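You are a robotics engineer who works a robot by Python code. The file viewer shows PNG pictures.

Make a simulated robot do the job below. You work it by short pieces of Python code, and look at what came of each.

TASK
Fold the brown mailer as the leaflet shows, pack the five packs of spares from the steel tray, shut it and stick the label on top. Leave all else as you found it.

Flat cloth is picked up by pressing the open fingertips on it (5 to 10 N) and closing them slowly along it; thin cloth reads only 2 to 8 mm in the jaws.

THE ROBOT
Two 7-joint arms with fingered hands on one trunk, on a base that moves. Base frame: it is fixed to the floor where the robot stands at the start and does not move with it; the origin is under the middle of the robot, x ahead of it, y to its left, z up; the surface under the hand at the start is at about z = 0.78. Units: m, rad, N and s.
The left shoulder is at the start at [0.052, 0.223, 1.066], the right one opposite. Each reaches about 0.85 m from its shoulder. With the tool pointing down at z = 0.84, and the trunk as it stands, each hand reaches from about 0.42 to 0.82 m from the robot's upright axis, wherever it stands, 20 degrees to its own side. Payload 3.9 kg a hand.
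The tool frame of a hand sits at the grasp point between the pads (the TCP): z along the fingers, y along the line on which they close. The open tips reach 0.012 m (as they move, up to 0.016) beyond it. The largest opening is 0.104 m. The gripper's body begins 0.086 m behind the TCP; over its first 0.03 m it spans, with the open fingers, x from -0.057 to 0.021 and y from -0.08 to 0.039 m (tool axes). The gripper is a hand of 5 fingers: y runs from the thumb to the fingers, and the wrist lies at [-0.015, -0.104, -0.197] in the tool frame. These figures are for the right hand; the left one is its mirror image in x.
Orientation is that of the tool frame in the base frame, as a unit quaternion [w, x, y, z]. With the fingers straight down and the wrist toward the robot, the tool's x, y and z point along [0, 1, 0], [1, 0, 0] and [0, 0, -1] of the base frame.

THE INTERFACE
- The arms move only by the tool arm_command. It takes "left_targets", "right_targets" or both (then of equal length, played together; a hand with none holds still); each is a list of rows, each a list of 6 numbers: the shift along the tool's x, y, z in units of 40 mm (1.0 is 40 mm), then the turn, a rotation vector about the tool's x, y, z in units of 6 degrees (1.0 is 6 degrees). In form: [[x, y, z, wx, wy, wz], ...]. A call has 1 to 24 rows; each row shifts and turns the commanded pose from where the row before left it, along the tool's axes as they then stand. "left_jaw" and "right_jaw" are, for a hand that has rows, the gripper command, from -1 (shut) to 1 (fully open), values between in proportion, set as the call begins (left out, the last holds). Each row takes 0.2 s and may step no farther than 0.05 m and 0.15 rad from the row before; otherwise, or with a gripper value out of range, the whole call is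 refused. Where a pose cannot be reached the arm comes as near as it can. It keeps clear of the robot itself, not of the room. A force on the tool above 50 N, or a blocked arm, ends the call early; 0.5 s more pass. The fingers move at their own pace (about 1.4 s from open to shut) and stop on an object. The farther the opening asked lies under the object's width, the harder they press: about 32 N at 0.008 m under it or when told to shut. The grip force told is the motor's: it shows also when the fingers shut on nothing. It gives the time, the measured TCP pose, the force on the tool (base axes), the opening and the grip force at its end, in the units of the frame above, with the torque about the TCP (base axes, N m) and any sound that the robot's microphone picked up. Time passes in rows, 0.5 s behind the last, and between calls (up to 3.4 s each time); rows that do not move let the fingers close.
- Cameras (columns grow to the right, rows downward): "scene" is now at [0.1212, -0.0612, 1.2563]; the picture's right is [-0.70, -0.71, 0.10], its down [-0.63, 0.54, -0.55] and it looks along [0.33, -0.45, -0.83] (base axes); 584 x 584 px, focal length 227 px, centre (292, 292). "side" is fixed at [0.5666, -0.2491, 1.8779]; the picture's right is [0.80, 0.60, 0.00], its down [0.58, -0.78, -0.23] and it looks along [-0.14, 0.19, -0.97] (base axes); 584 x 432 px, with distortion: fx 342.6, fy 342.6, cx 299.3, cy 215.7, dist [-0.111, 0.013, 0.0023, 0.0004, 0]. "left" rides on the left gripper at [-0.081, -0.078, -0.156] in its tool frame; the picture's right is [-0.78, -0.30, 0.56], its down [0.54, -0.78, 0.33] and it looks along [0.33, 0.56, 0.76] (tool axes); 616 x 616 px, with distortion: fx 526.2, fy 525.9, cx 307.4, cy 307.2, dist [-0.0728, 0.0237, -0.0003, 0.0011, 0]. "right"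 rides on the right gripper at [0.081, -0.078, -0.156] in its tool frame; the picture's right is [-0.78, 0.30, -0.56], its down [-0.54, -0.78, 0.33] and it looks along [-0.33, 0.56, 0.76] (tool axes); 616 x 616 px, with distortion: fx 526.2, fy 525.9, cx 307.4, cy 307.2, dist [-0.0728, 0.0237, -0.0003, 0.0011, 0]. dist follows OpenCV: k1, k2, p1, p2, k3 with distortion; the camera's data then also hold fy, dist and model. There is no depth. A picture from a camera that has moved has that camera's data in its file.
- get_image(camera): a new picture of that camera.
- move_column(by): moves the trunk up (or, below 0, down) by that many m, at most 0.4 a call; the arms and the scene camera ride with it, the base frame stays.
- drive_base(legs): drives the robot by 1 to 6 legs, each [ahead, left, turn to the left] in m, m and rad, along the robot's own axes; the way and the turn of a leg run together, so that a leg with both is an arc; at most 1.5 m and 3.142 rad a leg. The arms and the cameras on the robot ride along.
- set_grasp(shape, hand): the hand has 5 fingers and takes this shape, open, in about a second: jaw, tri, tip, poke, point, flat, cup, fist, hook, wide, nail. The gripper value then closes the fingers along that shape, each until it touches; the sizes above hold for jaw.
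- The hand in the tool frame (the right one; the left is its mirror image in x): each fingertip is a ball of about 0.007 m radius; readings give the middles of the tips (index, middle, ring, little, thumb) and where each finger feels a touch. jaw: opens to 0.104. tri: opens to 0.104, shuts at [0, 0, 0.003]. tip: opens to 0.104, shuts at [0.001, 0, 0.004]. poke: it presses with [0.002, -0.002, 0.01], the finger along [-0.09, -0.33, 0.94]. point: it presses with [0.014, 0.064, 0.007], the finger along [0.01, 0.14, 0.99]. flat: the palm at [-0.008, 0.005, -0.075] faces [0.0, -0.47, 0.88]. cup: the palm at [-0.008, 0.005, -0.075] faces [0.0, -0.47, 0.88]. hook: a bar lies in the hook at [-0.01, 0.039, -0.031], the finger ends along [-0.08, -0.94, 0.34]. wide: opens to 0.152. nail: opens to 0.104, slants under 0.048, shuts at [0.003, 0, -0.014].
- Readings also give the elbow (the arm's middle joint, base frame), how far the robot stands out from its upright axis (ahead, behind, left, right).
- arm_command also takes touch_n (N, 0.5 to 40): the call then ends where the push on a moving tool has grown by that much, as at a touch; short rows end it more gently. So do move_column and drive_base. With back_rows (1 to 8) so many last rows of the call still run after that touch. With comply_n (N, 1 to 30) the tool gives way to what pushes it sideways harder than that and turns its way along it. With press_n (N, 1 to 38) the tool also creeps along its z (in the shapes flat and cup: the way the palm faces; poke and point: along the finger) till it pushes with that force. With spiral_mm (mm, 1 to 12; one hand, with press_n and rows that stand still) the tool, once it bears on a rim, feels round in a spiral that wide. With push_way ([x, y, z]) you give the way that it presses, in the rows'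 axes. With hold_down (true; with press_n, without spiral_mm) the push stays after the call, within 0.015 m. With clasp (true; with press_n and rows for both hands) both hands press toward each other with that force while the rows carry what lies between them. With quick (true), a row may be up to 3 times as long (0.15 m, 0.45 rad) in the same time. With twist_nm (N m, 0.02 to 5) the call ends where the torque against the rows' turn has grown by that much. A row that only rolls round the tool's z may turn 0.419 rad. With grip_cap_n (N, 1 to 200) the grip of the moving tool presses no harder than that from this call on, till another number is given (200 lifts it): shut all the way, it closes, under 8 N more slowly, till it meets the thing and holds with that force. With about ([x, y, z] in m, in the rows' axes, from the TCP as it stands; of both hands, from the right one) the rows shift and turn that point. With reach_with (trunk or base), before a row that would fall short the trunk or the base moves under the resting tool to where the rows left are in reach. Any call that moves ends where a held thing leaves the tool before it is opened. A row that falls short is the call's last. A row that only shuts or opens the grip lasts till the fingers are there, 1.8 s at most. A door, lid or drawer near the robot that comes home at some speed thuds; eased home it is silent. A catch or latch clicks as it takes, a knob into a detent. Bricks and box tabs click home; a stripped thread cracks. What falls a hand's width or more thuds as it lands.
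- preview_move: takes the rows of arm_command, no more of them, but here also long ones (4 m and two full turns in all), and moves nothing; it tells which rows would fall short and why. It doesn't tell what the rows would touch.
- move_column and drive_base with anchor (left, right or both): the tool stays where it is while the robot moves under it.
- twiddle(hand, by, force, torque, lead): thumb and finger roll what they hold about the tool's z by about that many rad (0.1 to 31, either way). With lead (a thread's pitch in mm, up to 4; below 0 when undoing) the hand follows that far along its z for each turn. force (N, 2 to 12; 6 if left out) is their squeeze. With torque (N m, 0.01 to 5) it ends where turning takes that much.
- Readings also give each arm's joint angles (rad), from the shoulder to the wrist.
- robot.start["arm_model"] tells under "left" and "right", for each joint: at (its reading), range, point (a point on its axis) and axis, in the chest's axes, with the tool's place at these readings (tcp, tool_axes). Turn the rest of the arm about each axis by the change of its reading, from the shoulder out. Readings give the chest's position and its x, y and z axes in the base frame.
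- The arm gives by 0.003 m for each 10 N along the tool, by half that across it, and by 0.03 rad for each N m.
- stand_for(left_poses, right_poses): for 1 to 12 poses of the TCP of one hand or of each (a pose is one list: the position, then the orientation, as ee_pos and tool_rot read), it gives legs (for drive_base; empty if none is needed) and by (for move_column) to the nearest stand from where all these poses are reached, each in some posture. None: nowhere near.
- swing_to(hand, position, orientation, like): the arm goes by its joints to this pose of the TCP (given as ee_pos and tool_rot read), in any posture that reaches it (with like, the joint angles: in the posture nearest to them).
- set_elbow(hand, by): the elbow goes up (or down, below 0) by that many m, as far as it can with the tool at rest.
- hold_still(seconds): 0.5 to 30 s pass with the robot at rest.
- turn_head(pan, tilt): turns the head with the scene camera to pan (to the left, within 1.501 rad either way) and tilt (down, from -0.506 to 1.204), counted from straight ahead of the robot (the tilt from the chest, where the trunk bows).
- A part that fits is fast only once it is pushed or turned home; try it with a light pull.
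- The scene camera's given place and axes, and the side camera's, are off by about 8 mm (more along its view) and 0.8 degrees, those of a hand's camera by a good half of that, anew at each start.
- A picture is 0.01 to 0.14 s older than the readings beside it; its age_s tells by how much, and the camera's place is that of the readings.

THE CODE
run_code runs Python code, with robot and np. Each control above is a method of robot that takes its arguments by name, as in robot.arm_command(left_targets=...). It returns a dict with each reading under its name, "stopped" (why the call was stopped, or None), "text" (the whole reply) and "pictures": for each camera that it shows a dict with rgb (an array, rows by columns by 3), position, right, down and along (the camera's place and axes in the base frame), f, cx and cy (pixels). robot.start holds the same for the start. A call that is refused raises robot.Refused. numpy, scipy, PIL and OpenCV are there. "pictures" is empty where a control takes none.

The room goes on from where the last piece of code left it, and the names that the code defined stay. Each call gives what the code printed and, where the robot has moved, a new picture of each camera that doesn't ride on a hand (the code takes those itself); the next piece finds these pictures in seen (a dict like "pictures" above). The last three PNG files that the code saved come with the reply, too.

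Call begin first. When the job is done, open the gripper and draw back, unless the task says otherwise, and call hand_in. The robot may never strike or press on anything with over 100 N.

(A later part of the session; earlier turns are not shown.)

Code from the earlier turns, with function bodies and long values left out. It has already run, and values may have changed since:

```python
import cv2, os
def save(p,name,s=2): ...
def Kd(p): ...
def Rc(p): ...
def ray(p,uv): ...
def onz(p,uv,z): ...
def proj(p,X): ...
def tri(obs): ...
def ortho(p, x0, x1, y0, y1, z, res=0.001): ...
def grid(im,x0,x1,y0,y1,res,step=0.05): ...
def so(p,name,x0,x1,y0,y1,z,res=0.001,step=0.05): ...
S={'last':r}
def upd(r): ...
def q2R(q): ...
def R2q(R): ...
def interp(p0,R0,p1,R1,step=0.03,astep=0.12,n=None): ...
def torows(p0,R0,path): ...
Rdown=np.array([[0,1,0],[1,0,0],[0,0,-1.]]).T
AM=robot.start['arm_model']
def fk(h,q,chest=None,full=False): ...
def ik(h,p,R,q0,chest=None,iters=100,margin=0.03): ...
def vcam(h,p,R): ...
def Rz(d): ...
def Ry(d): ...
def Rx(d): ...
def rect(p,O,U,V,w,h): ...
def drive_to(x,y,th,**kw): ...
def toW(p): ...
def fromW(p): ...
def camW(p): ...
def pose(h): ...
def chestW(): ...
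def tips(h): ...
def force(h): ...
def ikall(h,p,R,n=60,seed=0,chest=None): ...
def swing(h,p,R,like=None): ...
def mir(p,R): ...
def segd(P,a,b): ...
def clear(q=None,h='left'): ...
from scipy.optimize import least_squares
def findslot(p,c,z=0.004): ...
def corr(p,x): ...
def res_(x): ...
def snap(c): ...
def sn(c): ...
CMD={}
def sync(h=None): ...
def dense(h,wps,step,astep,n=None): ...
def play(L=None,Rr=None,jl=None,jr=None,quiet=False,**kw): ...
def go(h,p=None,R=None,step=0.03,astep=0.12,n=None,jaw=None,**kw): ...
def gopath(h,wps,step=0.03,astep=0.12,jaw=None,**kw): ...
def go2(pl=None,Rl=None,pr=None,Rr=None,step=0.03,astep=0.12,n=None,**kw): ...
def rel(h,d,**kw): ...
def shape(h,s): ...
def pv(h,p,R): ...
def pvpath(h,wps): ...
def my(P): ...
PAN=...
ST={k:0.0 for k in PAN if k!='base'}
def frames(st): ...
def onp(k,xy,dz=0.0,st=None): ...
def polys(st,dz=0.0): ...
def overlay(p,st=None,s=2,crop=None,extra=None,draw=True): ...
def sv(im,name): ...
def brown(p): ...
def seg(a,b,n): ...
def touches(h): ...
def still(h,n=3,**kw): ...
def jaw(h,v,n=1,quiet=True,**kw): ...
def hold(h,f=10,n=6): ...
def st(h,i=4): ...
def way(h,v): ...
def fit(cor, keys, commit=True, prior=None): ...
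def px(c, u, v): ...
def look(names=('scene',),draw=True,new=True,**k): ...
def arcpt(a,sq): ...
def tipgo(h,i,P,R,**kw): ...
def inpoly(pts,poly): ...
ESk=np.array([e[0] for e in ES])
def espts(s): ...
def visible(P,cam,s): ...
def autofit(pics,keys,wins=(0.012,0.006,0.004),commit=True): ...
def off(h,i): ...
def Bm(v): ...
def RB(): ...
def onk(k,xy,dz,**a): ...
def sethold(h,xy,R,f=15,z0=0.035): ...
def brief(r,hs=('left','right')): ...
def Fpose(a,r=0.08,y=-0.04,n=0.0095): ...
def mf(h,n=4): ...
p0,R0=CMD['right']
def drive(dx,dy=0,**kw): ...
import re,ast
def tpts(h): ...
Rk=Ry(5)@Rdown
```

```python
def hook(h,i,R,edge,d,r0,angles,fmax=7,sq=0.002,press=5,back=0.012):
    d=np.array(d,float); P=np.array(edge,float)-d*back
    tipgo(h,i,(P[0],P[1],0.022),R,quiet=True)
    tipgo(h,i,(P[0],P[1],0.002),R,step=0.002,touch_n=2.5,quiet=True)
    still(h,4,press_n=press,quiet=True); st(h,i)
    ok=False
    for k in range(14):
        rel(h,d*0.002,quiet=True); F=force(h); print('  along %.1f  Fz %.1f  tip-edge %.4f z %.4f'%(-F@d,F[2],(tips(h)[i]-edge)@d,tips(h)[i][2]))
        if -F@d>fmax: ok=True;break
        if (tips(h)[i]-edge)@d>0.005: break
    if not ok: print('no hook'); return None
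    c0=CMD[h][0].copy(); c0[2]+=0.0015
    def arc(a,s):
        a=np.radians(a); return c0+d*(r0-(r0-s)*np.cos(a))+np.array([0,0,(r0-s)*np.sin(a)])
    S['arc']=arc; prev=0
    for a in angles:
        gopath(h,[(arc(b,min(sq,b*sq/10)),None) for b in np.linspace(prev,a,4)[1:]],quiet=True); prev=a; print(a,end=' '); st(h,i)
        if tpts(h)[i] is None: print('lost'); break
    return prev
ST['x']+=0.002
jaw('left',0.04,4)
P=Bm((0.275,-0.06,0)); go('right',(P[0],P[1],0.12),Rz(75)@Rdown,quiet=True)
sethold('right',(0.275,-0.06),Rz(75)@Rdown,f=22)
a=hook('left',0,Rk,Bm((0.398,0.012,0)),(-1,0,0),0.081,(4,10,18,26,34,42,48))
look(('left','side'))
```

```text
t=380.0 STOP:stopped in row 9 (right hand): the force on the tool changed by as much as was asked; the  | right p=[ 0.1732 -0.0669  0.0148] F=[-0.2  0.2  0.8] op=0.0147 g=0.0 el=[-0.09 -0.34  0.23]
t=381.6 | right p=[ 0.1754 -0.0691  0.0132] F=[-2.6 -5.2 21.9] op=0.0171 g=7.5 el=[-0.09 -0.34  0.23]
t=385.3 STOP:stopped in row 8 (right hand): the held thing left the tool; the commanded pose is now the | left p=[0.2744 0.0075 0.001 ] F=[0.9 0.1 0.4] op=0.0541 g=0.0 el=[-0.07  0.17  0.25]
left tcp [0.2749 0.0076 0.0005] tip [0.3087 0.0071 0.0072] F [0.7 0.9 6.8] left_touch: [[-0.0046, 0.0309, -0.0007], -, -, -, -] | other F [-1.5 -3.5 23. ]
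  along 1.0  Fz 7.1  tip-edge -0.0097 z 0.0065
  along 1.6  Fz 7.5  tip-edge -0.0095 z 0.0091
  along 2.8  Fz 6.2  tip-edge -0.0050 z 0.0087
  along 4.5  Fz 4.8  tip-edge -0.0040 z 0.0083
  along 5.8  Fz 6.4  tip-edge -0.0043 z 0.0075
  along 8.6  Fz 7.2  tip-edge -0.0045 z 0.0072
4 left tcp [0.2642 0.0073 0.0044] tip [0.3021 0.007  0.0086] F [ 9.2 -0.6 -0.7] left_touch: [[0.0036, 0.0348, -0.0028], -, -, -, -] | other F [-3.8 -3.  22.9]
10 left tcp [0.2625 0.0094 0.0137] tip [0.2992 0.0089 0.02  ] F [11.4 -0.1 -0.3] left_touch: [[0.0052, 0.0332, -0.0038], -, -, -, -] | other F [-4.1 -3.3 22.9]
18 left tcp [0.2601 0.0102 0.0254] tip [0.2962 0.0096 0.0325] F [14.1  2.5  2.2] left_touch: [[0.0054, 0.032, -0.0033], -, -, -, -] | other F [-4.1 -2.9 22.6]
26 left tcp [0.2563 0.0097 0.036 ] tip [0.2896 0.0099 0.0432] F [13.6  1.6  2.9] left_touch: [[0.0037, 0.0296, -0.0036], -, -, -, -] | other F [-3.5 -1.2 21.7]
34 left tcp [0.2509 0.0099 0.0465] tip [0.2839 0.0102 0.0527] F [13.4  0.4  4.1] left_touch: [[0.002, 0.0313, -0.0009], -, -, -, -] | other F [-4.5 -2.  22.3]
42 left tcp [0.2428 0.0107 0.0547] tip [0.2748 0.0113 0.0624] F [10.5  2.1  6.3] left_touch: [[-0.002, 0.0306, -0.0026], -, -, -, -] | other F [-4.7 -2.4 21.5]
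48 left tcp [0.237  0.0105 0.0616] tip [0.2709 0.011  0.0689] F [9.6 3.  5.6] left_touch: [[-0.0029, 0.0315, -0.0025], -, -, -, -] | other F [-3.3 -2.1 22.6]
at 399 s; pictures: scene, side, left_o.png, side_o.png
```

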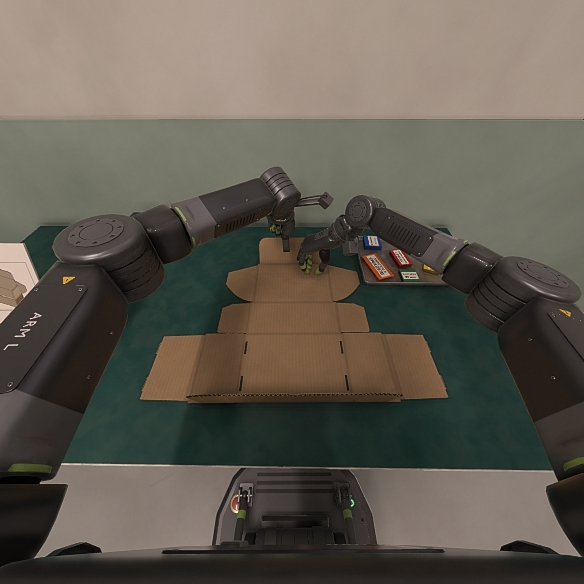

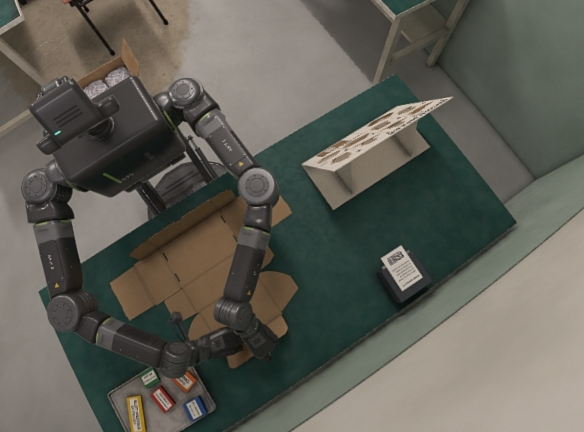

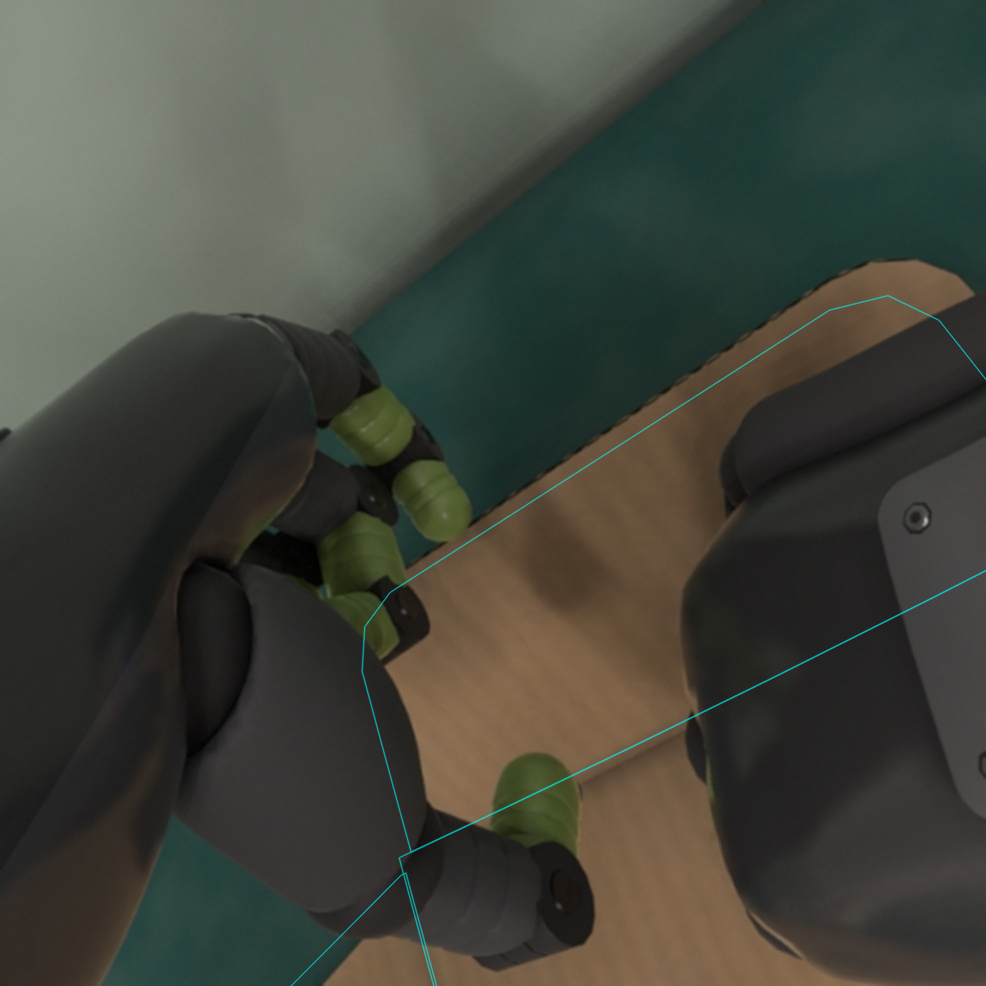

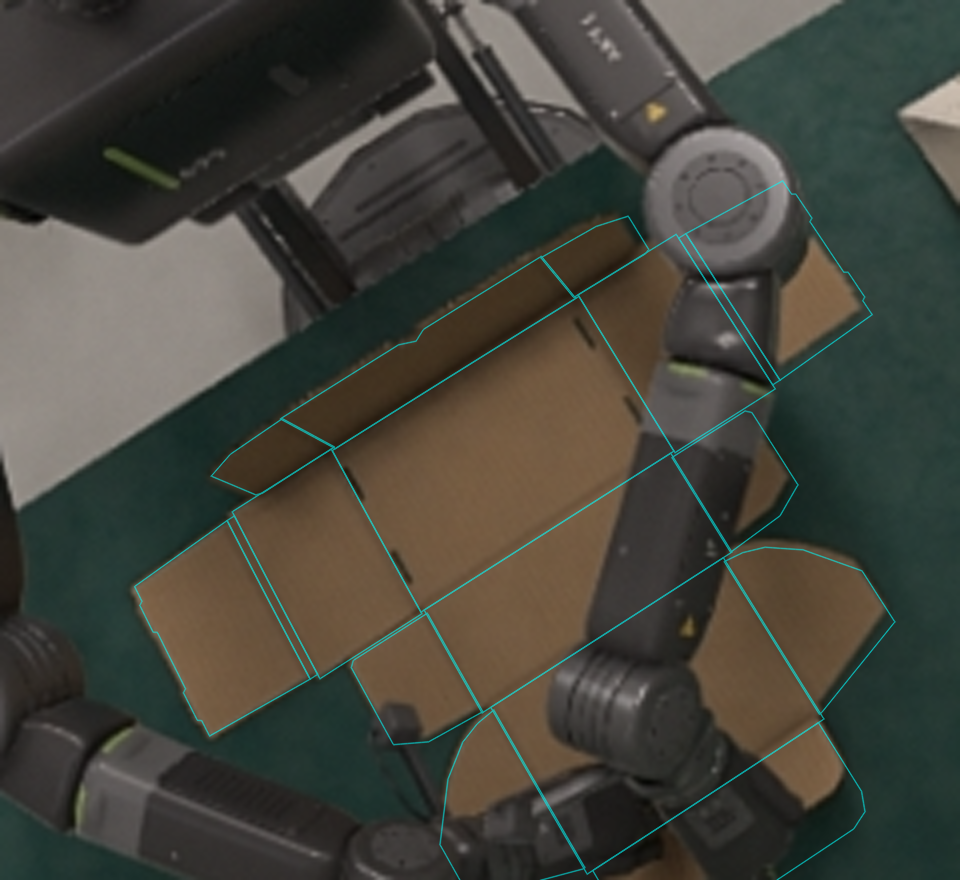

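```python
arc=S['arc']
gopath('left',[(arc(b,s),None) for b,s in ((44,0),(38,-0.001),(32,-0.002),(27,-0.004),(25,-0.012))],quiet=True); st('left',0)
go2((0.26,0.03,0.10),None,(0.15,-0.08,0.10),None)
go2((0.2,0.08,0.14),None,(-0.02,-0.22,0.16),Rz(70)@Rdown); print(clear())
ST['tuck']=24
look(('right','scene','side')); autofit([S['right'],S['scene'],S['side'],snap('left')],['x','y','yaw','F','tuck'],wins=(0.015,0.008,0.004));look(('side','scene','right'),new=False)
```

```text
left tcp [0.2636 0.0071 0.0361] tip [0.291  0.0059 0.0443] F [ 0.3 -0.3  0.6] None | other F [-2.8 -0.  21.1]
t=402.3 | left p=[0.2591 0.0311 0.0971] F=[-0.5 -0.1  0.3] op=0.0538 g=0.1 el=[-0.07  0.24  0.29] | right p=[ 0.1486 -0.0793  0.0873] F=[0.3 0.  0.6] op=0.0159 g=0.0 el=[-0.1  -0.38  0.26]
t=405.4 | left p=[0.2011 0.0779 0.1371] F=[-0.7 -0.1  0.8] op=0.0538 g=0.1 el=[-0.08  0.32  0.32] | right p=[-0.022  -0.2185  0.151 ] F=[ 0.7 -0.2  0. ] op=0.0159 g=0.0 el=[-0.26 -0.53  0.29]
0.101
{'x': -0.1038, 'y': -0.0071, 'yaw': 0.5, 'F': 83.8, 'tuck': 24.5} {'F': 72, 'tuck': 88}
at 405 s; pictures: scene, side, side_o.png, scene_o.png, right_o.png
```

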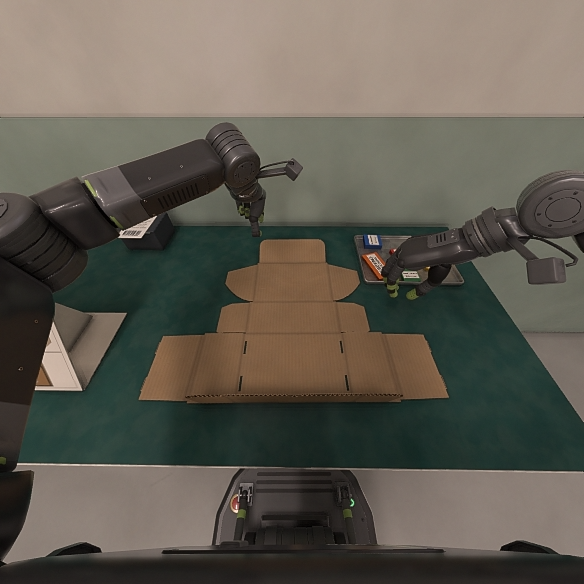

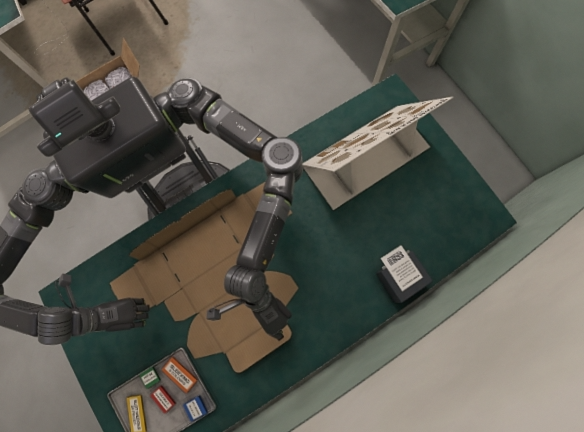

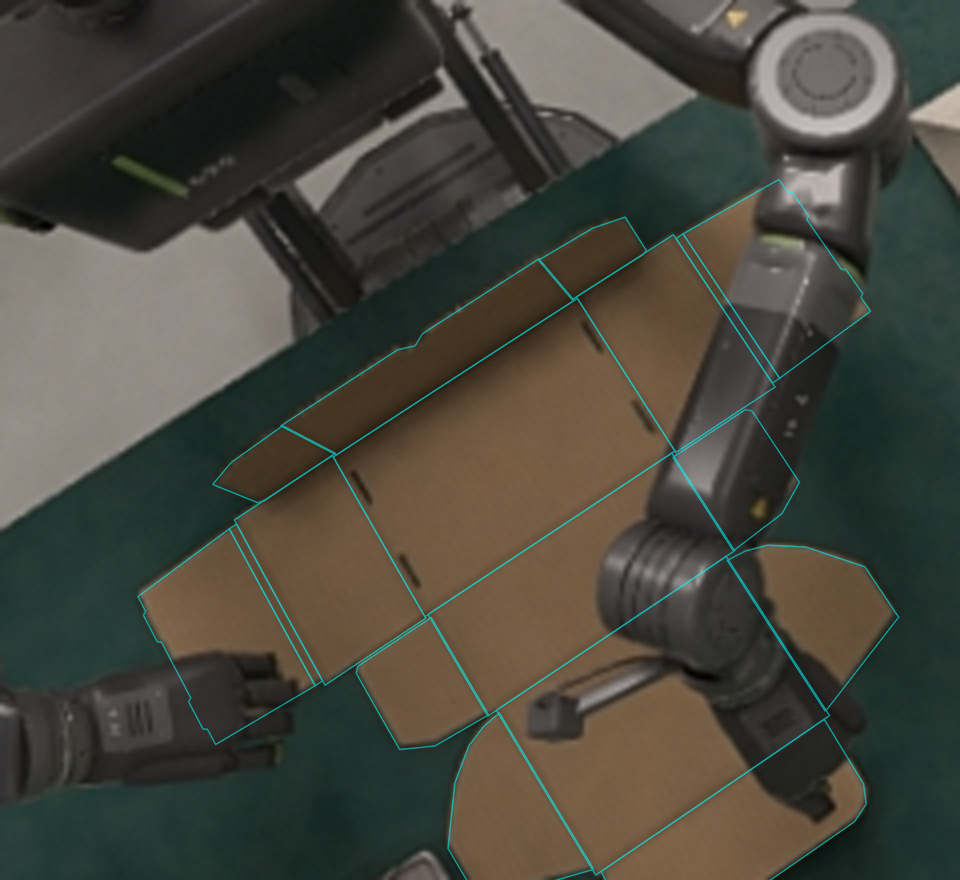

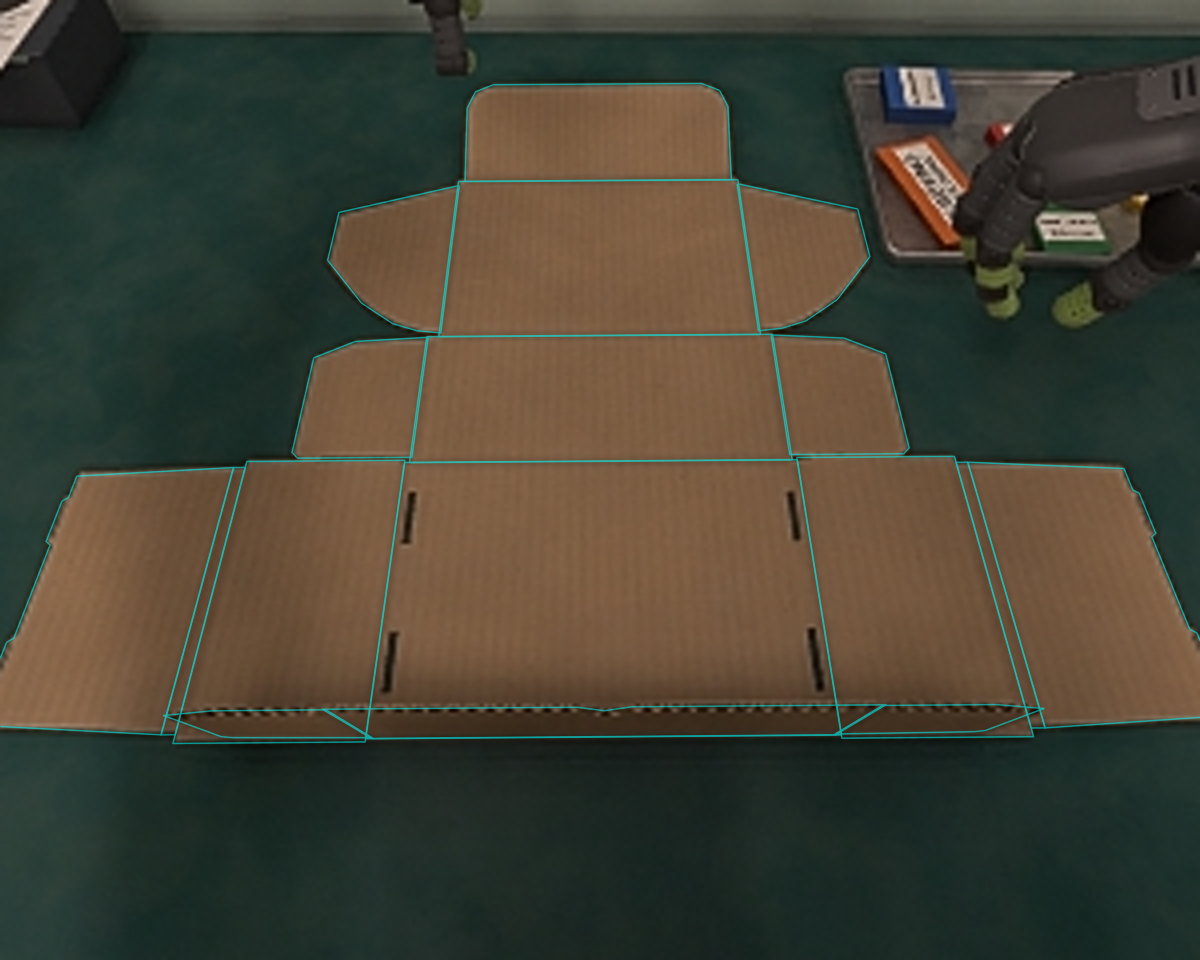

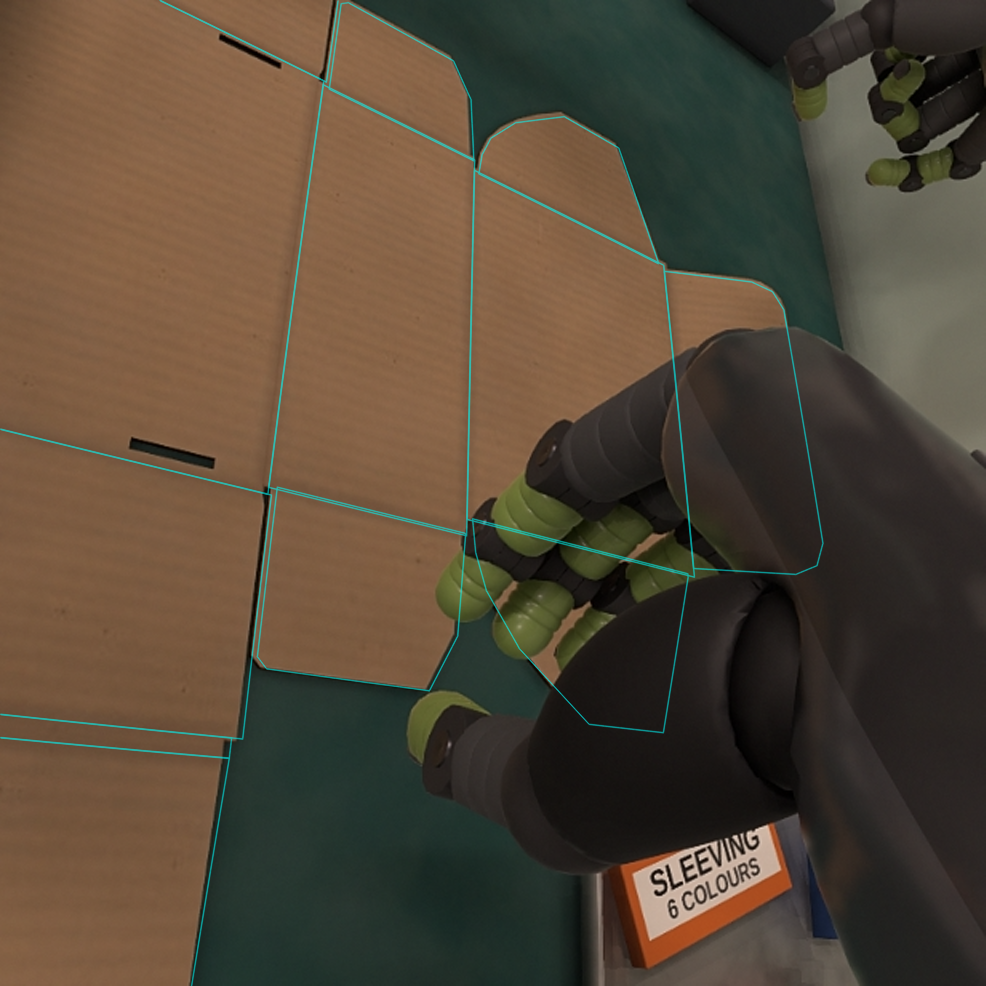

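```python
shape('left','hook'); print(S['last']['left_fingertips'],S['last']['left_opening'])
P=Bm((0.03,-0.262,0)); go('right',(P[0],P[1],0.08),Rz(75)@Rdown,quiet=True)
sethold('right',(0.03,-0.262),Rz(75)@Rdown,f=15)
oH=(off('left',0)+off('left',1))/2; print(oH)
def Bpose(B,lid=None,tuck=None,d=None,n=0.010,y=0.045):
    lid=np.interp(B,[0,15,40,70,134],[0,13,15,12,9]) if lid is None else lid
    tuck=np.interp(B,[0,15,134],[24.5,33,33]) if tuck is None else tuck
    d=np.interp(B,[0,30,70,134],[0.066,0.060,0.055,0.025]) if d is None else d
    R=Rz(np.interp(B,[70,134],[0,-40]))@Ry(np.interp(B,[0,30,60,100,134],[15,5,-10,-10,0]))@Rdown
    return onk('tuck',(0.317+d,y),-n,B=B,lid=lid,tuck=tuck)-R@oH,R
def iktrack(h,poses,q=None,chest=None):
    q=np.array(S['last'][h+'_joint angles']) if q is None else q; chest=chestW() if chest is None else chest
    rg=np.array(AM[h]['range'])
    for p,R in poses:
        q,e=ik(h,p,R,q,chest); pts=fk(h,q,chest,True)[2]
        print(p.round(3),q.round(2),'err %.4f'%e,'margin %.2f'%min((q-rg[:,0]).min(),(rg[:,1]-q).min()),'elbow',pts[3].round(2),'wrist',pts[5].round(2))
    return q
q=iktrack('left',[Bpose(B) for B in (0,15,30,45,60)])
c=chestW(); iktrack('left',[Bpose(B) for B in (60,75,90,105,120,134)],q,(c[0]-[0.2,0,0],c[1]))
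pvpath('left',[Bpose(0,d=0.1,n=-0.03),Bpose(0,d=0.1,n=0.014)]+[Bpose(B) for B in (0,15,30,45,60)])
```

```text
[[-0.0077, 0.0352, -0.0163], [0.01, 0.0395, -0.0084], [0.0296, 0.0327, -0.0146], [0.0487, 0.0245, -0.0281], [-0.0488, 0.0494, -0.0437]] 0.04
t=410.8 STOP:stopped in row 5 (right hand): the force on the tool changed by as much as was asked; the  | right p=[-0.0723 -0.2668  0.0155] F=[ 0.2 -0.   2. ] op=0.0156 g=0.1 el=[-0.32 -0.55  0.27]
t=412.1 | right p=[-0.072  -0.2665  0.0151] F=[-1.2 -1.4 15.1] op=0.0164 g=0.1 el=[-0.32 -0.55  0.27]
[ 0.0004  0.0351 -0.0131]
[0.24  0.041 0.016] [ 1.62  0.05 -1.57  0.65  1.28 -1.18  0.66] err 0.0001 margin 0.45 elbow [-0.07  0.21  0.26] wrist [0.19 0.06 0.23]
[0.195 0.041 0.138] [ 1.82  0.26 -1.55  1.16  1.27 -1.37  0.93] err 0.0003 margin 0.64 elbow [-0.08  0.28  0.32] wrist [0.13 0.06 0.35]
[0.146 0.04  0.197] [ 1.92  0.37 -1.52  1.47  1.25 -1.46  1.11] err 0.0002 margin 0.54 elbow [-0.09  0.31  0.35] wrist [0.06 0.06 0.4 ]
[0.086 0.04  0.238] [ 2.02  0.46 -1.49  1.79  1.21 -1.55  1.32] err 0.0003 margin 0.46 elbow [-0.11  0.34  0.38] wrist [-0.03  0.05  0.43]
[0.024 0.039 0.261] [ 2.1   0.5  -1.46  2.07  1.18 -1.66  1.53] err 0.0003 margin 0.35 elbow [-0.12  0.36  0.4 ] wrist [-0.11  0.05  0.44]
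[0.024 0.039 0.261] [ 1.98  0.3  -1.53  1.28  1.09 -1.31  1.03] err 0.0003 margin 0.69 elbow [-0.29  0.29  0.37] wrist [-0.11  0.05  0.44]
[-0.045  0.04   0.27 ] [ 2.02  0.42 -1.5   1.59  1.12 -1.41  1.14] err 0.0001 margin 0.60 elbow [-0.3   0.33  0.38] wrist [-0.18  0.06  0.45]
[-0.112  0.045  0.26 ] [ 2.02  0.57 -1.46  1.89  1.16 -1.39  1.14] err 0.0001 margin 0.62 elbow [-0.32  0.38  0.38] wrist [-0.24  0.09  0.44]
[-0.173  0.049  0.235] [ 1.99  0.68 -1.44  2.11  1.21 -1.34  1.11] err 0.0001 margin 0.40 elbow [-0.34  0.41  0.36] wrist [-0.29  0.11  0.41]
[-0.225  0.054  0.199] [ 1.94  0.76 -1.44  2.25  1.28 -1.29  1.03] err 0.0001 margin 0.26 elbow [-0.35  0.43  0.35] wrist [-0.32  0.13  0.39]
[-0.261  0.059  0.156] [ 1.86  0.81 -1.48  2.34  1.29 -1.23  0.92] err 0.0001 margin 0.17 elbow [-0.36  0.44  0.33] wrist [-0.33  0.14  0.35]
left hand would fall short: row 3 (row 3: the arm is stretched; short by 0.015 m and 0.0 rad; another posture of the arm reaches the last pose; with reach_with the robot looks for a place from which the rows are in reach)
at 412 s; pictures: scene, side
```

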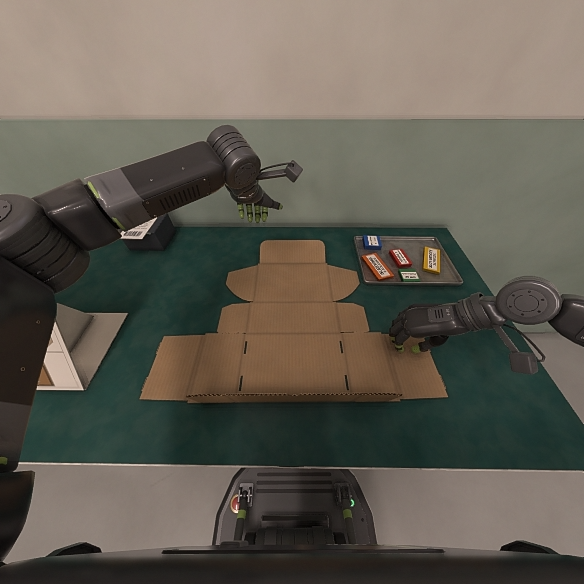

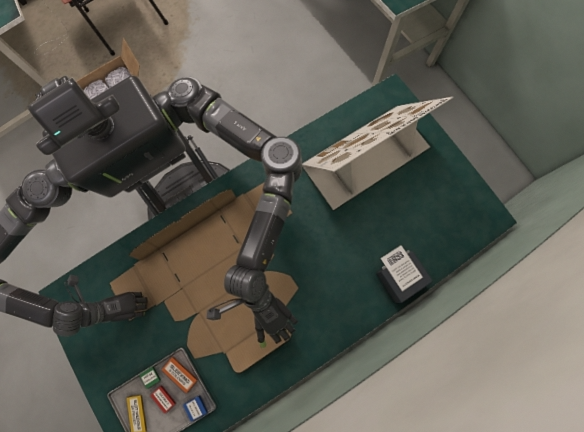

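```python
rel('right',(0,0,0.05),quiet=True)
P=Bm((0.0,-0.055,0)); go('right',(P[0],P[1],0.06),Rz(80)@Rdown,quiet=True)
sethold('right',(0.0,-0.055),Rz(80)@Rdown,f=14)
def Bpose(B,lid=None,tuck=None,d=None,n=0.010,y=0.068):
    lid=np.interp(B,[0,15,40,70,134],[0,13,15,12,9]) if lid is None else lid
    tuck=np.interp(B,[0,15,134],[24.5,33,33]) if tuck is None else tuck
    d=np.interp(B,[0,30,70,134],[0.066,0.060,0.055,0.030]) if d is None else d
    R=Rz(np.interp(B,[80,134],[0,-25]))@Ry(np.interp(B,[0,30,60,100,134],[8,3,-10,-10,0]))@Rdown
    return onk('tuck',(0.317+d,y),-n,B=B,lid=lid,tuck=tuck)-R@oH,R
p0,R0=Bpose(0,n=0.012)
pre=[(p0+[0.03,0,0.05],R0),(p0+[0.03,0,0.0],R0),(p0,R0)]
if pvpath('left',pre+[Bpose(B) for B in (0,15,30,45,55)]):
    gopath('left',pre[:1]); gopath('left',pre[1:],step=0.008); st('left',0); print(tips('left'))
    look(('left','right'))
```

```text
t=417.6 STOP:stopped in row 7 (right hand): the force on the tool changed by as much as was asked; the  | right p=[-0.1049 -0.0615  0.015 ] F=[ 0.2 -0.5 -0.4] op=0.0159 g=0.1 el=[-0.17 -0.46  0.22]
t=419.1 | right p=[-0.1035 -0.0618  0.0147] F=[-1.2 -3.4 12.8] op=0.0148 g=0.0 el=[-0.17 -0.46  0.23]
every row is in reach
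t=420.4 | left p=[0.2679 0.0609 0.0546] F=[0.4 0.6 0.1] op=0.0400 g=0.1 el=[-0.07  0.23  0.27]
t=423.0 | left p=[0.2397 0.0636 0.0066] F=[-0.9  0.  -0.7] op=0.0400 g=0.0 el=[-0.07  0.26  0.25]
left tcp [0.2397 0.0636 0.0066] tip [0.2747 0.0552 0.0175] F [-0.9  0.  -0.7] None | other F [-1.8 -1.6 12.8]
[[0.2747 0.0552 0.0175]
 [0.2779 0.073  0.0112]
 [0.2725 0.0923 0.0165]
 [0.2642 0.1111 0.0333]
 [0.2947 0.0139 0.0406]]
at 423 s; pictures: scene, side, left_o.png, right_o.png
```

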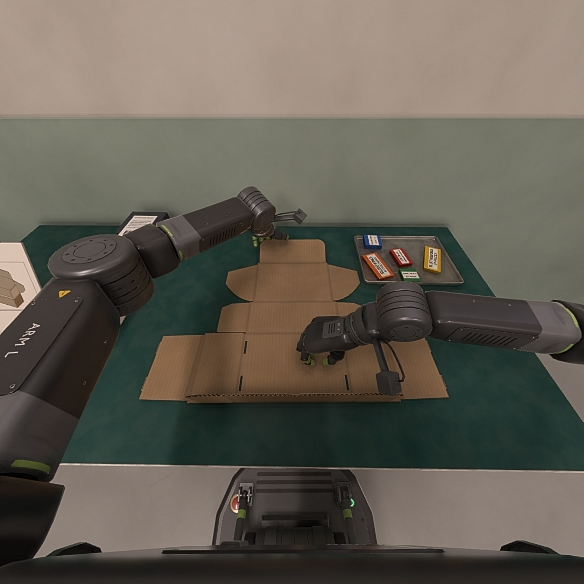

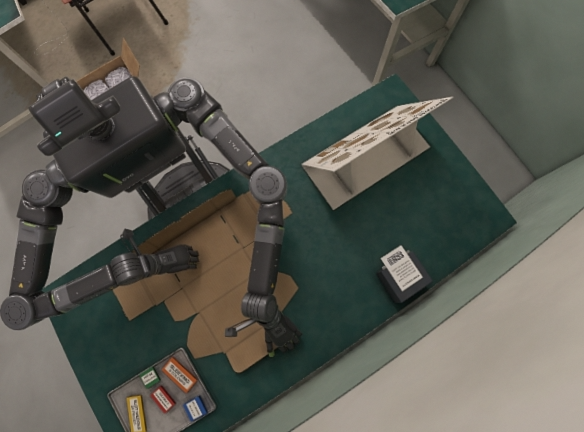

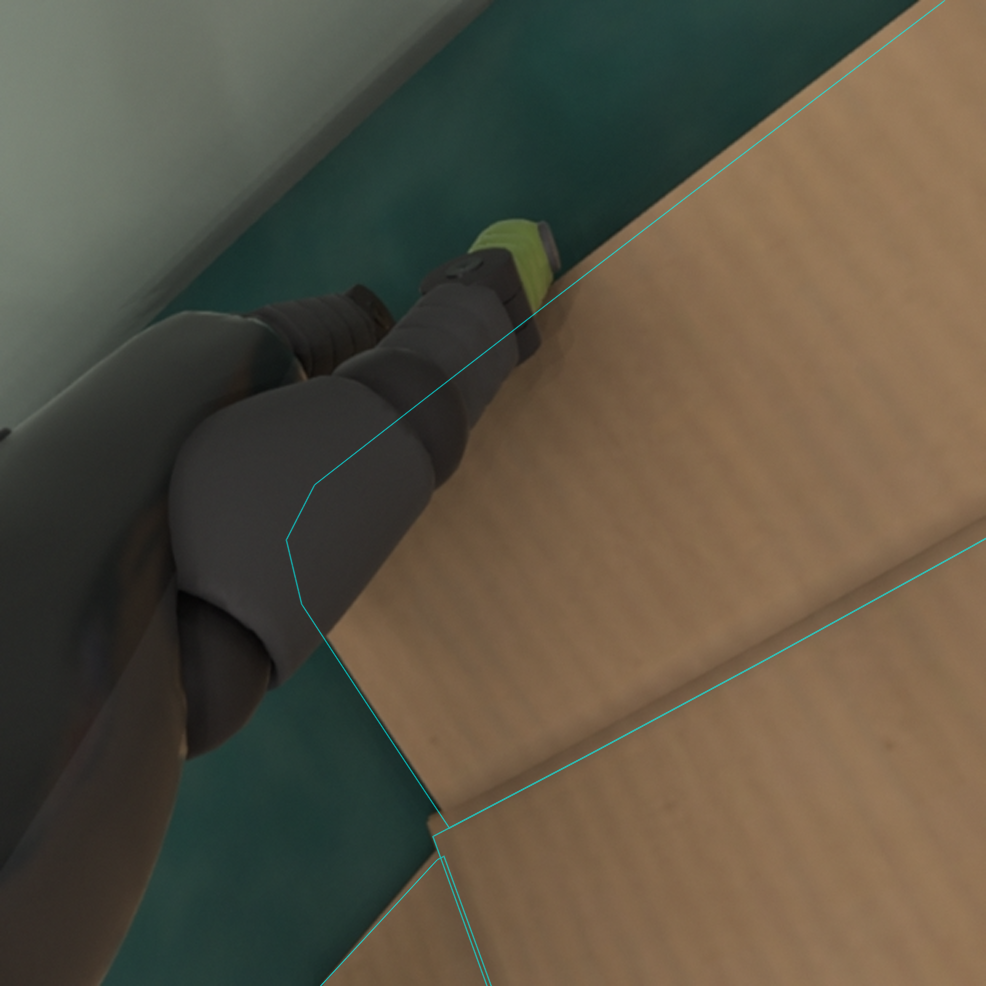

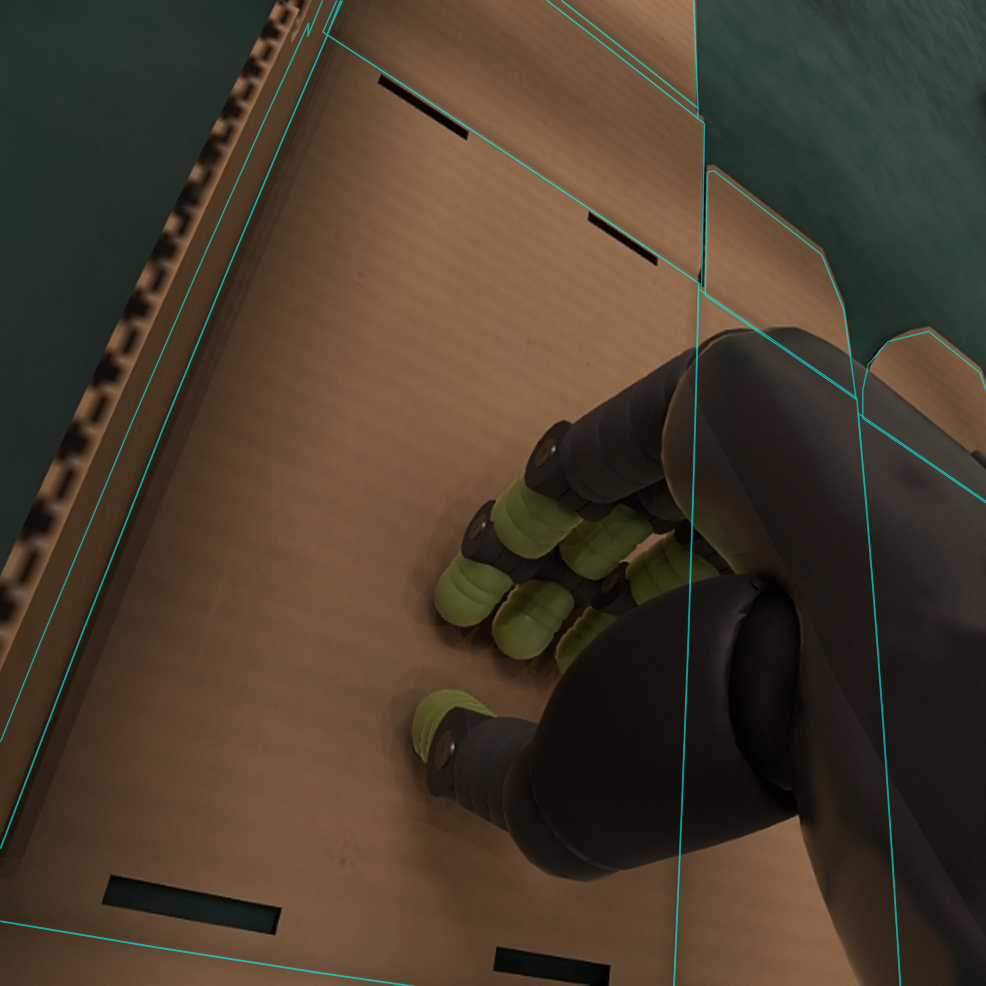

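```python
def Bp(B): return Bpose(B,d=np.interp(B,[0,70,134],[0.066,0.062,0.058]))
prev=0
for B in (6,15,28):
    gopath('left',[Bp(b) for b in np.linspace(prev,B,5)[1:]],step=0.015,quiet=True); prev=B; st('left',0)
ST.update(B=28,lid=14,tuck=33)
look(('scene','side','right')); autofit([S['right'],S['scene'],S['side']],['x','y','yaw','B','lid','tuck'],wins=(0.02,0.012,0.006,0.004));look(('side','scene','right'),new=False)
```

```text
left tcp [0.2296 0.0636 0.0598] tip [0.2645 0.0551 0.0713] F [ 1.2 -0.4 -0.8] left_touch: [-, -, [0.0287, 0.0277, -0.0202], -, [-0.048, 0.0425, -0.0378]] | other F [-1.4 -2.4 13.7]
left tcp [0.1961 0.0625 0.135 ] tip [0.2306 0.0537 0.1475] F [ 0.4  0.4 -0.4] left_touch: [-, -, [0.0288, 0.0258, -0.0184], -, -] | other F [-0.5 -0.5 14.8]
left tcp [0.1554 0.0607 0.1884] tip [0.1895 0.0521 0.2021] F [ 1.1  1.  -0.3] left_touch: [-, -, [0.0277, 0.0249, -0.0175], -, -] | other F [-1.2 -0.1 14.7]
{'x': -0.1043, 'y': -0.0079, 'yaw': 0.5, 'B': 24.1, 'lid': 23.0, 'tuck': 23.2} {'B': 54, 'lid': 50, 'tuck': 41}
at 430 s; pictures: scene, side, side_o.png, scene_o.png, right_o.png
```

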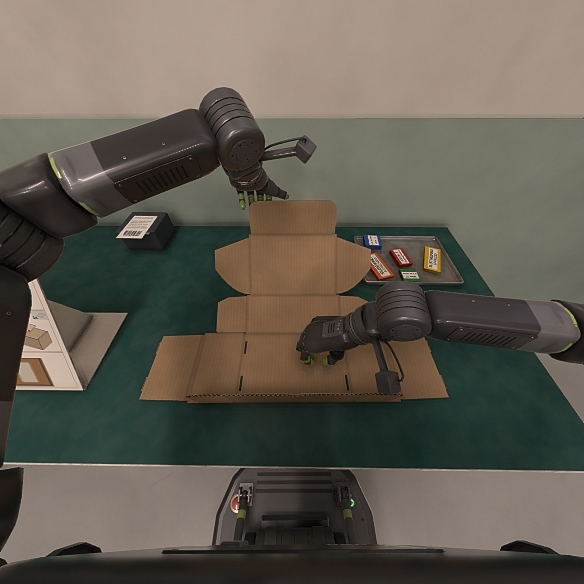

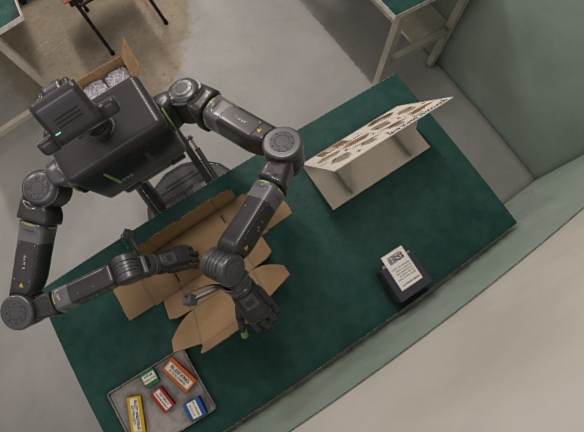

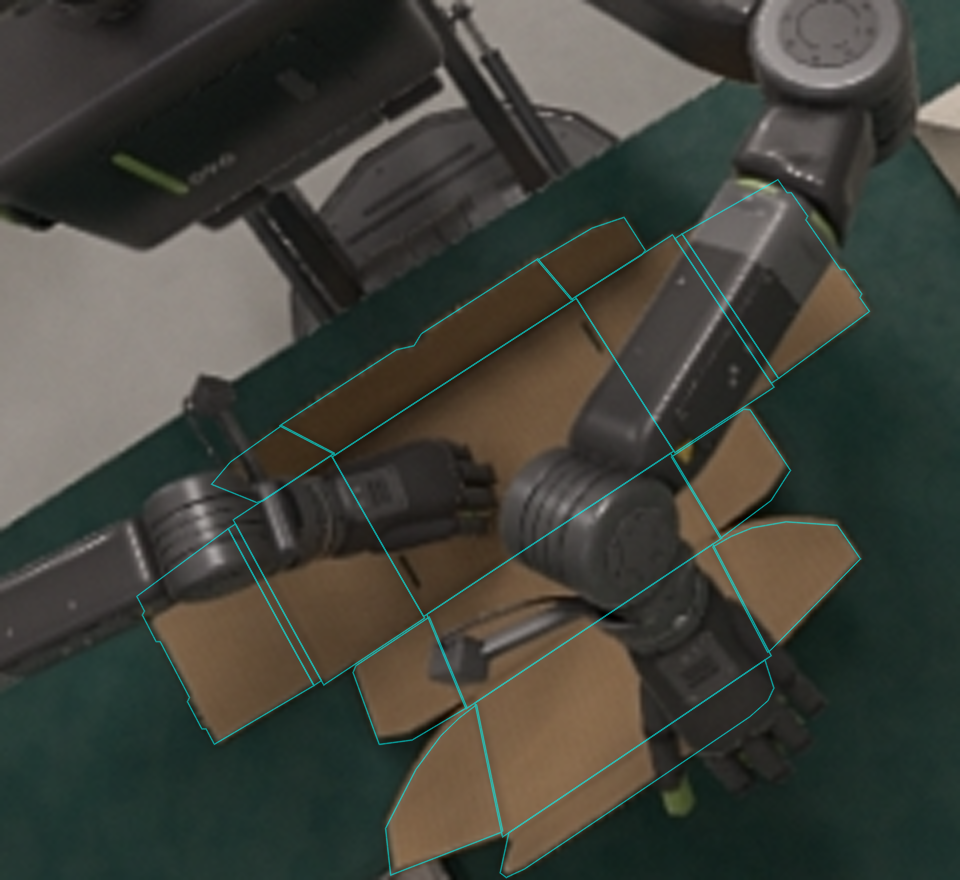

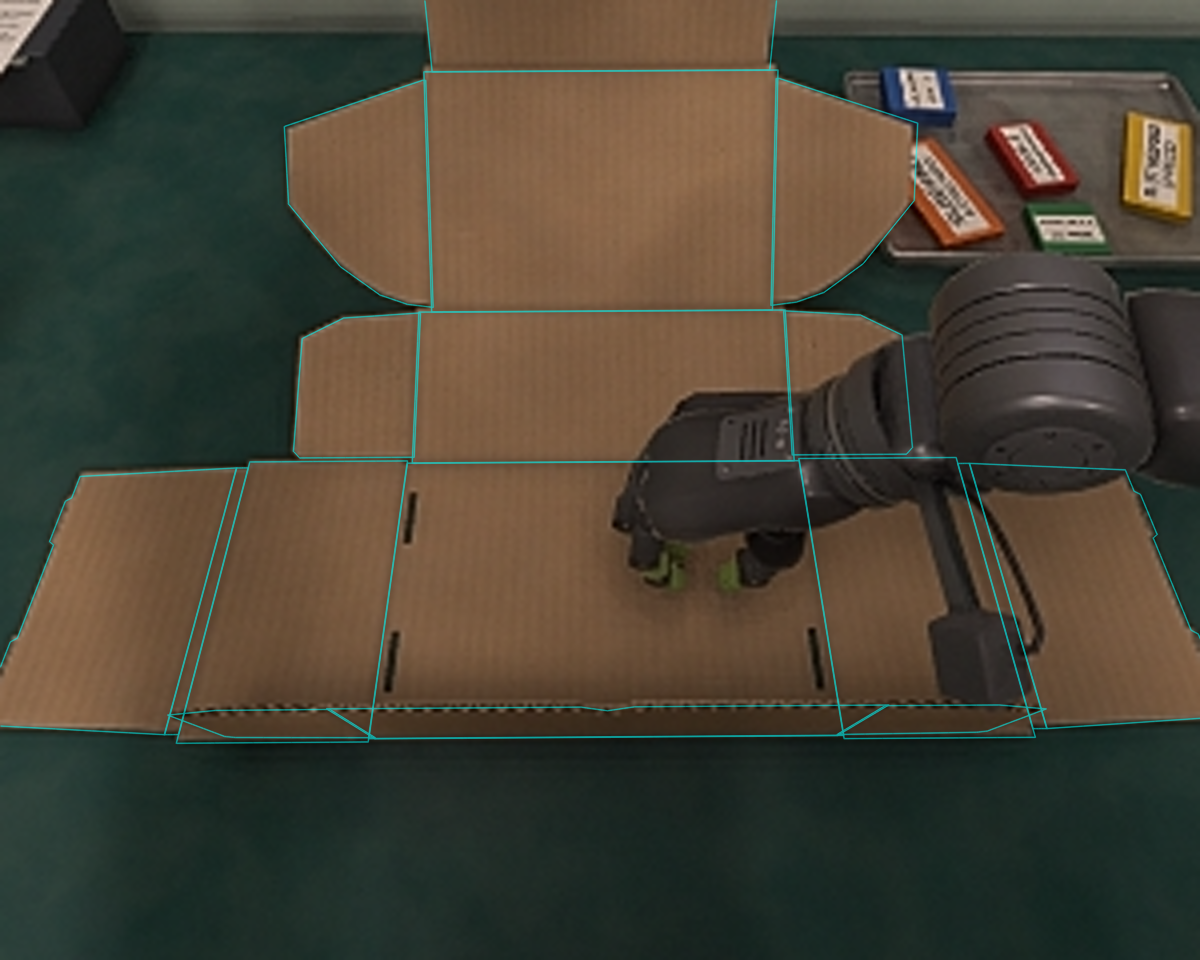

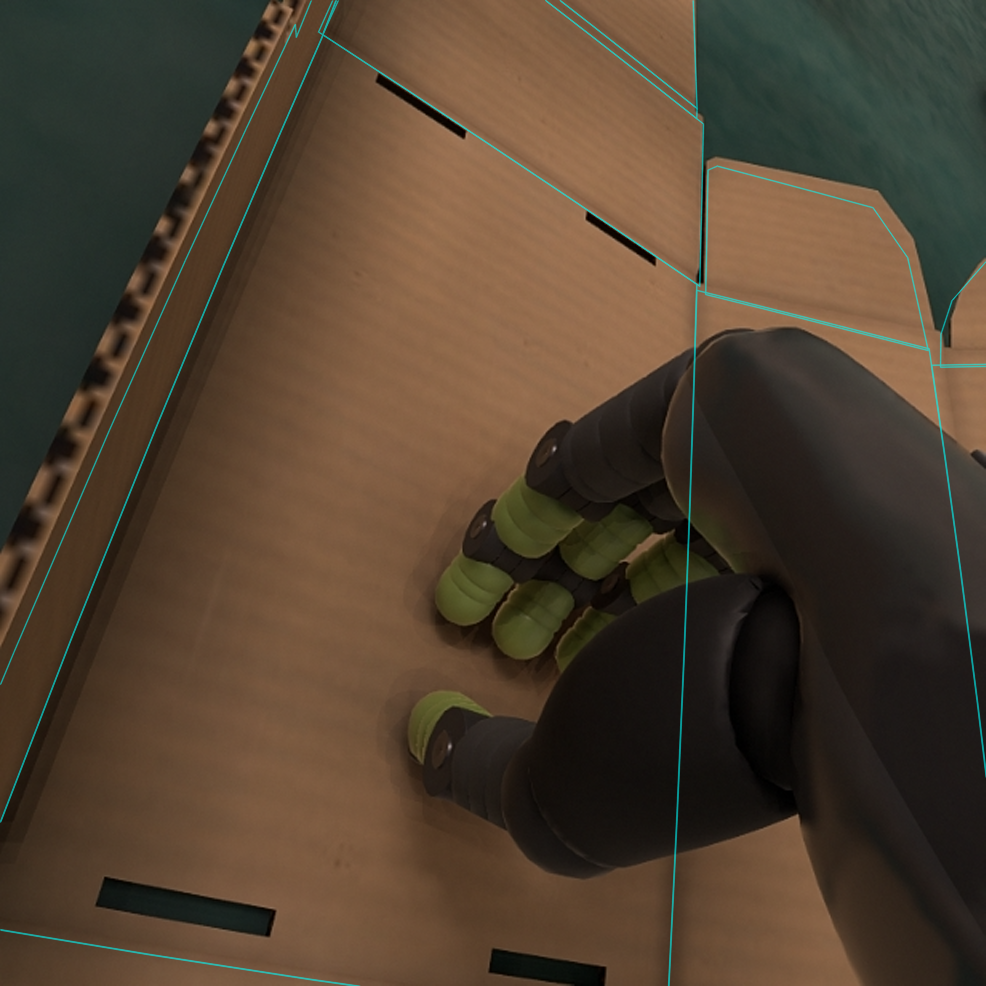

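```python
import inspect
def autofit(pics,keys,wins=(0.012,0.008,0.005,0.003),commit=True,quiet=False):
    s=dict(ST)
    for wm in wins:
        P,D=espts(s); data=[]
        for p in pics:
            im=cv2.GaussianBlur(np.asarray(p['rgb']).astype(np.float32),(0,0),0.7)
            Xc=(P-p['position'])@Rc(p); ok=visible(P,np.array(p['position']),s)&(Xc[:,2]>0.03)&(np.hypot(Xc[:,0],Xc[:,1])<1.5*Xc[:,2])
            uv=proj(p,P); d=proj(p,P+D*0.001)-uv; d/=np.linalg.norm(d,axis=1,keepdims=True)+1e-9; nn=np.c_[-d[:,1],d[:,0]]
            idx=[];tg=[]
            for i in np.where(ok)[0]:
                sc_=p['f']/Xc[i,2]; W=max(2.0,wm*sc_); ts=np.arange(-W-2,W+2.01,0.5); q=uv[i]+ts[:,None]*nn[i]
                if q.min()<0 or q[:,0].max()>im.shape[1]-1 or q[:,1].max()>im.shape[0]-1: continue
                c=cv2.remap(im,q[:,0].astype(np.float32)[None],q[:,1].astype(np.float32)[None],cv2.INTER_LINEAR)[0]
                g=np.abs(c[4:,0]-c[:-4,0])*np.exp(-0.5*(ts[2:-2]/W)**2); j=int(np.argmax(g))
                if g[j]<10 or j<2 or j>len(g)-3: continue
                def cls(v):
                    m=v.max()+1e-6
                    if (v[0]-v[2])/m>0.28 and v[0]>v[1]*1.12: return 'b'
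                    if v[1]>v[0]*1.25 and v[2]>v[0]*1.1: return 'g'
                    if v[1]>=v[0]*0.98 and v[1]>80 and v[2]>0.75*v[1]: return 'g'
                    return 'x'
                if cls(c[j-2])+cls(c[j+6]) not in('bg','gb','bb'): continue
                idx.append(i); tg.append(q[j+2])
            if idx: idx=np.array(idx); data.append((p,idx,np.array(tg),nn[idx],np.maximum(0.8,0.001*p['f']/Xc[idx,2])))
        def f(x):
            s2=dict(s); s2.update(zip(keys,x)); P,_=espts(s2)
            return np.concatenate([((proj(p,P[idx])-tg)*nn).sum(1)/w for p,idx,tg,nn,w in data]+[[(x[i]-ST[k])/(0.03 if k in 'xyz' else 15) for i,k in enumerate(keys)]])
        so_=least_squares(f,[s[k] for k in keys],x_scale=[0.001 if k in 'xyz' else 1 for k in keys],loss='cauchy',f_scale=max(1,wm/0.003))
        s.update(zip(keys,[float(v) for v in so_.x]))
    cnt={k:int(sum((ESk[d[1]]==k).sum() for d in data)) for k in keys if k in PAN}
    if not quiet: print({k:round(s[k],4 if k in 'xyz' else 1) for k in keys},cnt)
    if commit: ST.update(s)
def check(keys,cams=('scene','side','left','right'),show=('scene','side'),wins=(0.012,0.008,0.005,0.003),**g):
    ST.update(g)
    for c in set(cams)|set(show): S[c]=snap(c)
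    autofit([S[c] for c in cams],keys,wins); look(show,new=False)
ST.update(B=28,lid=14,tuck=33); autofit([S['right'],S['scene'],S['side']],['x','y','yaw','B','lid','tuck'])
gopath('left',[Bp(b) for b in np.linspace(28,55,8)[1:]],step=0.015,quiet=True); st('left',0)
check(['x','y','yaw','B','lid','tuck'],show=('side','right','left'),B=55,lid=14,tuck=30,wins=(0.02,0.012,0.008,0.005,0.003))
```

```text
{'x': -0.1045, 'y': -0.0083, 'yaw': 0.5, 'B': 25.8, 'lid': 18.6, 'tuck': 29.1} {'B': 45, 'lid': 42, 'tuck': 32}
left tcp [0.046  0.0591 0.2596] tip [0.0766 0.0505 0.2798] F [ 1.  -0.8  0. ] left_touch: [-, -, [0.0289, 0.0244, -0.0154], -, -] | other F [-1.8  0.7 13.5]
{'x': -0.1044, 'y': -0.0079, 'yaw': 0.5, 'B': 54.0, 'lid': 15.6, 'tuck': 30.5} {'B': 32, 'lid': 54, 'tuck': 87}
at 433 s; pictures: scene, side, side_o.png, right_o.png, left_o.png
```

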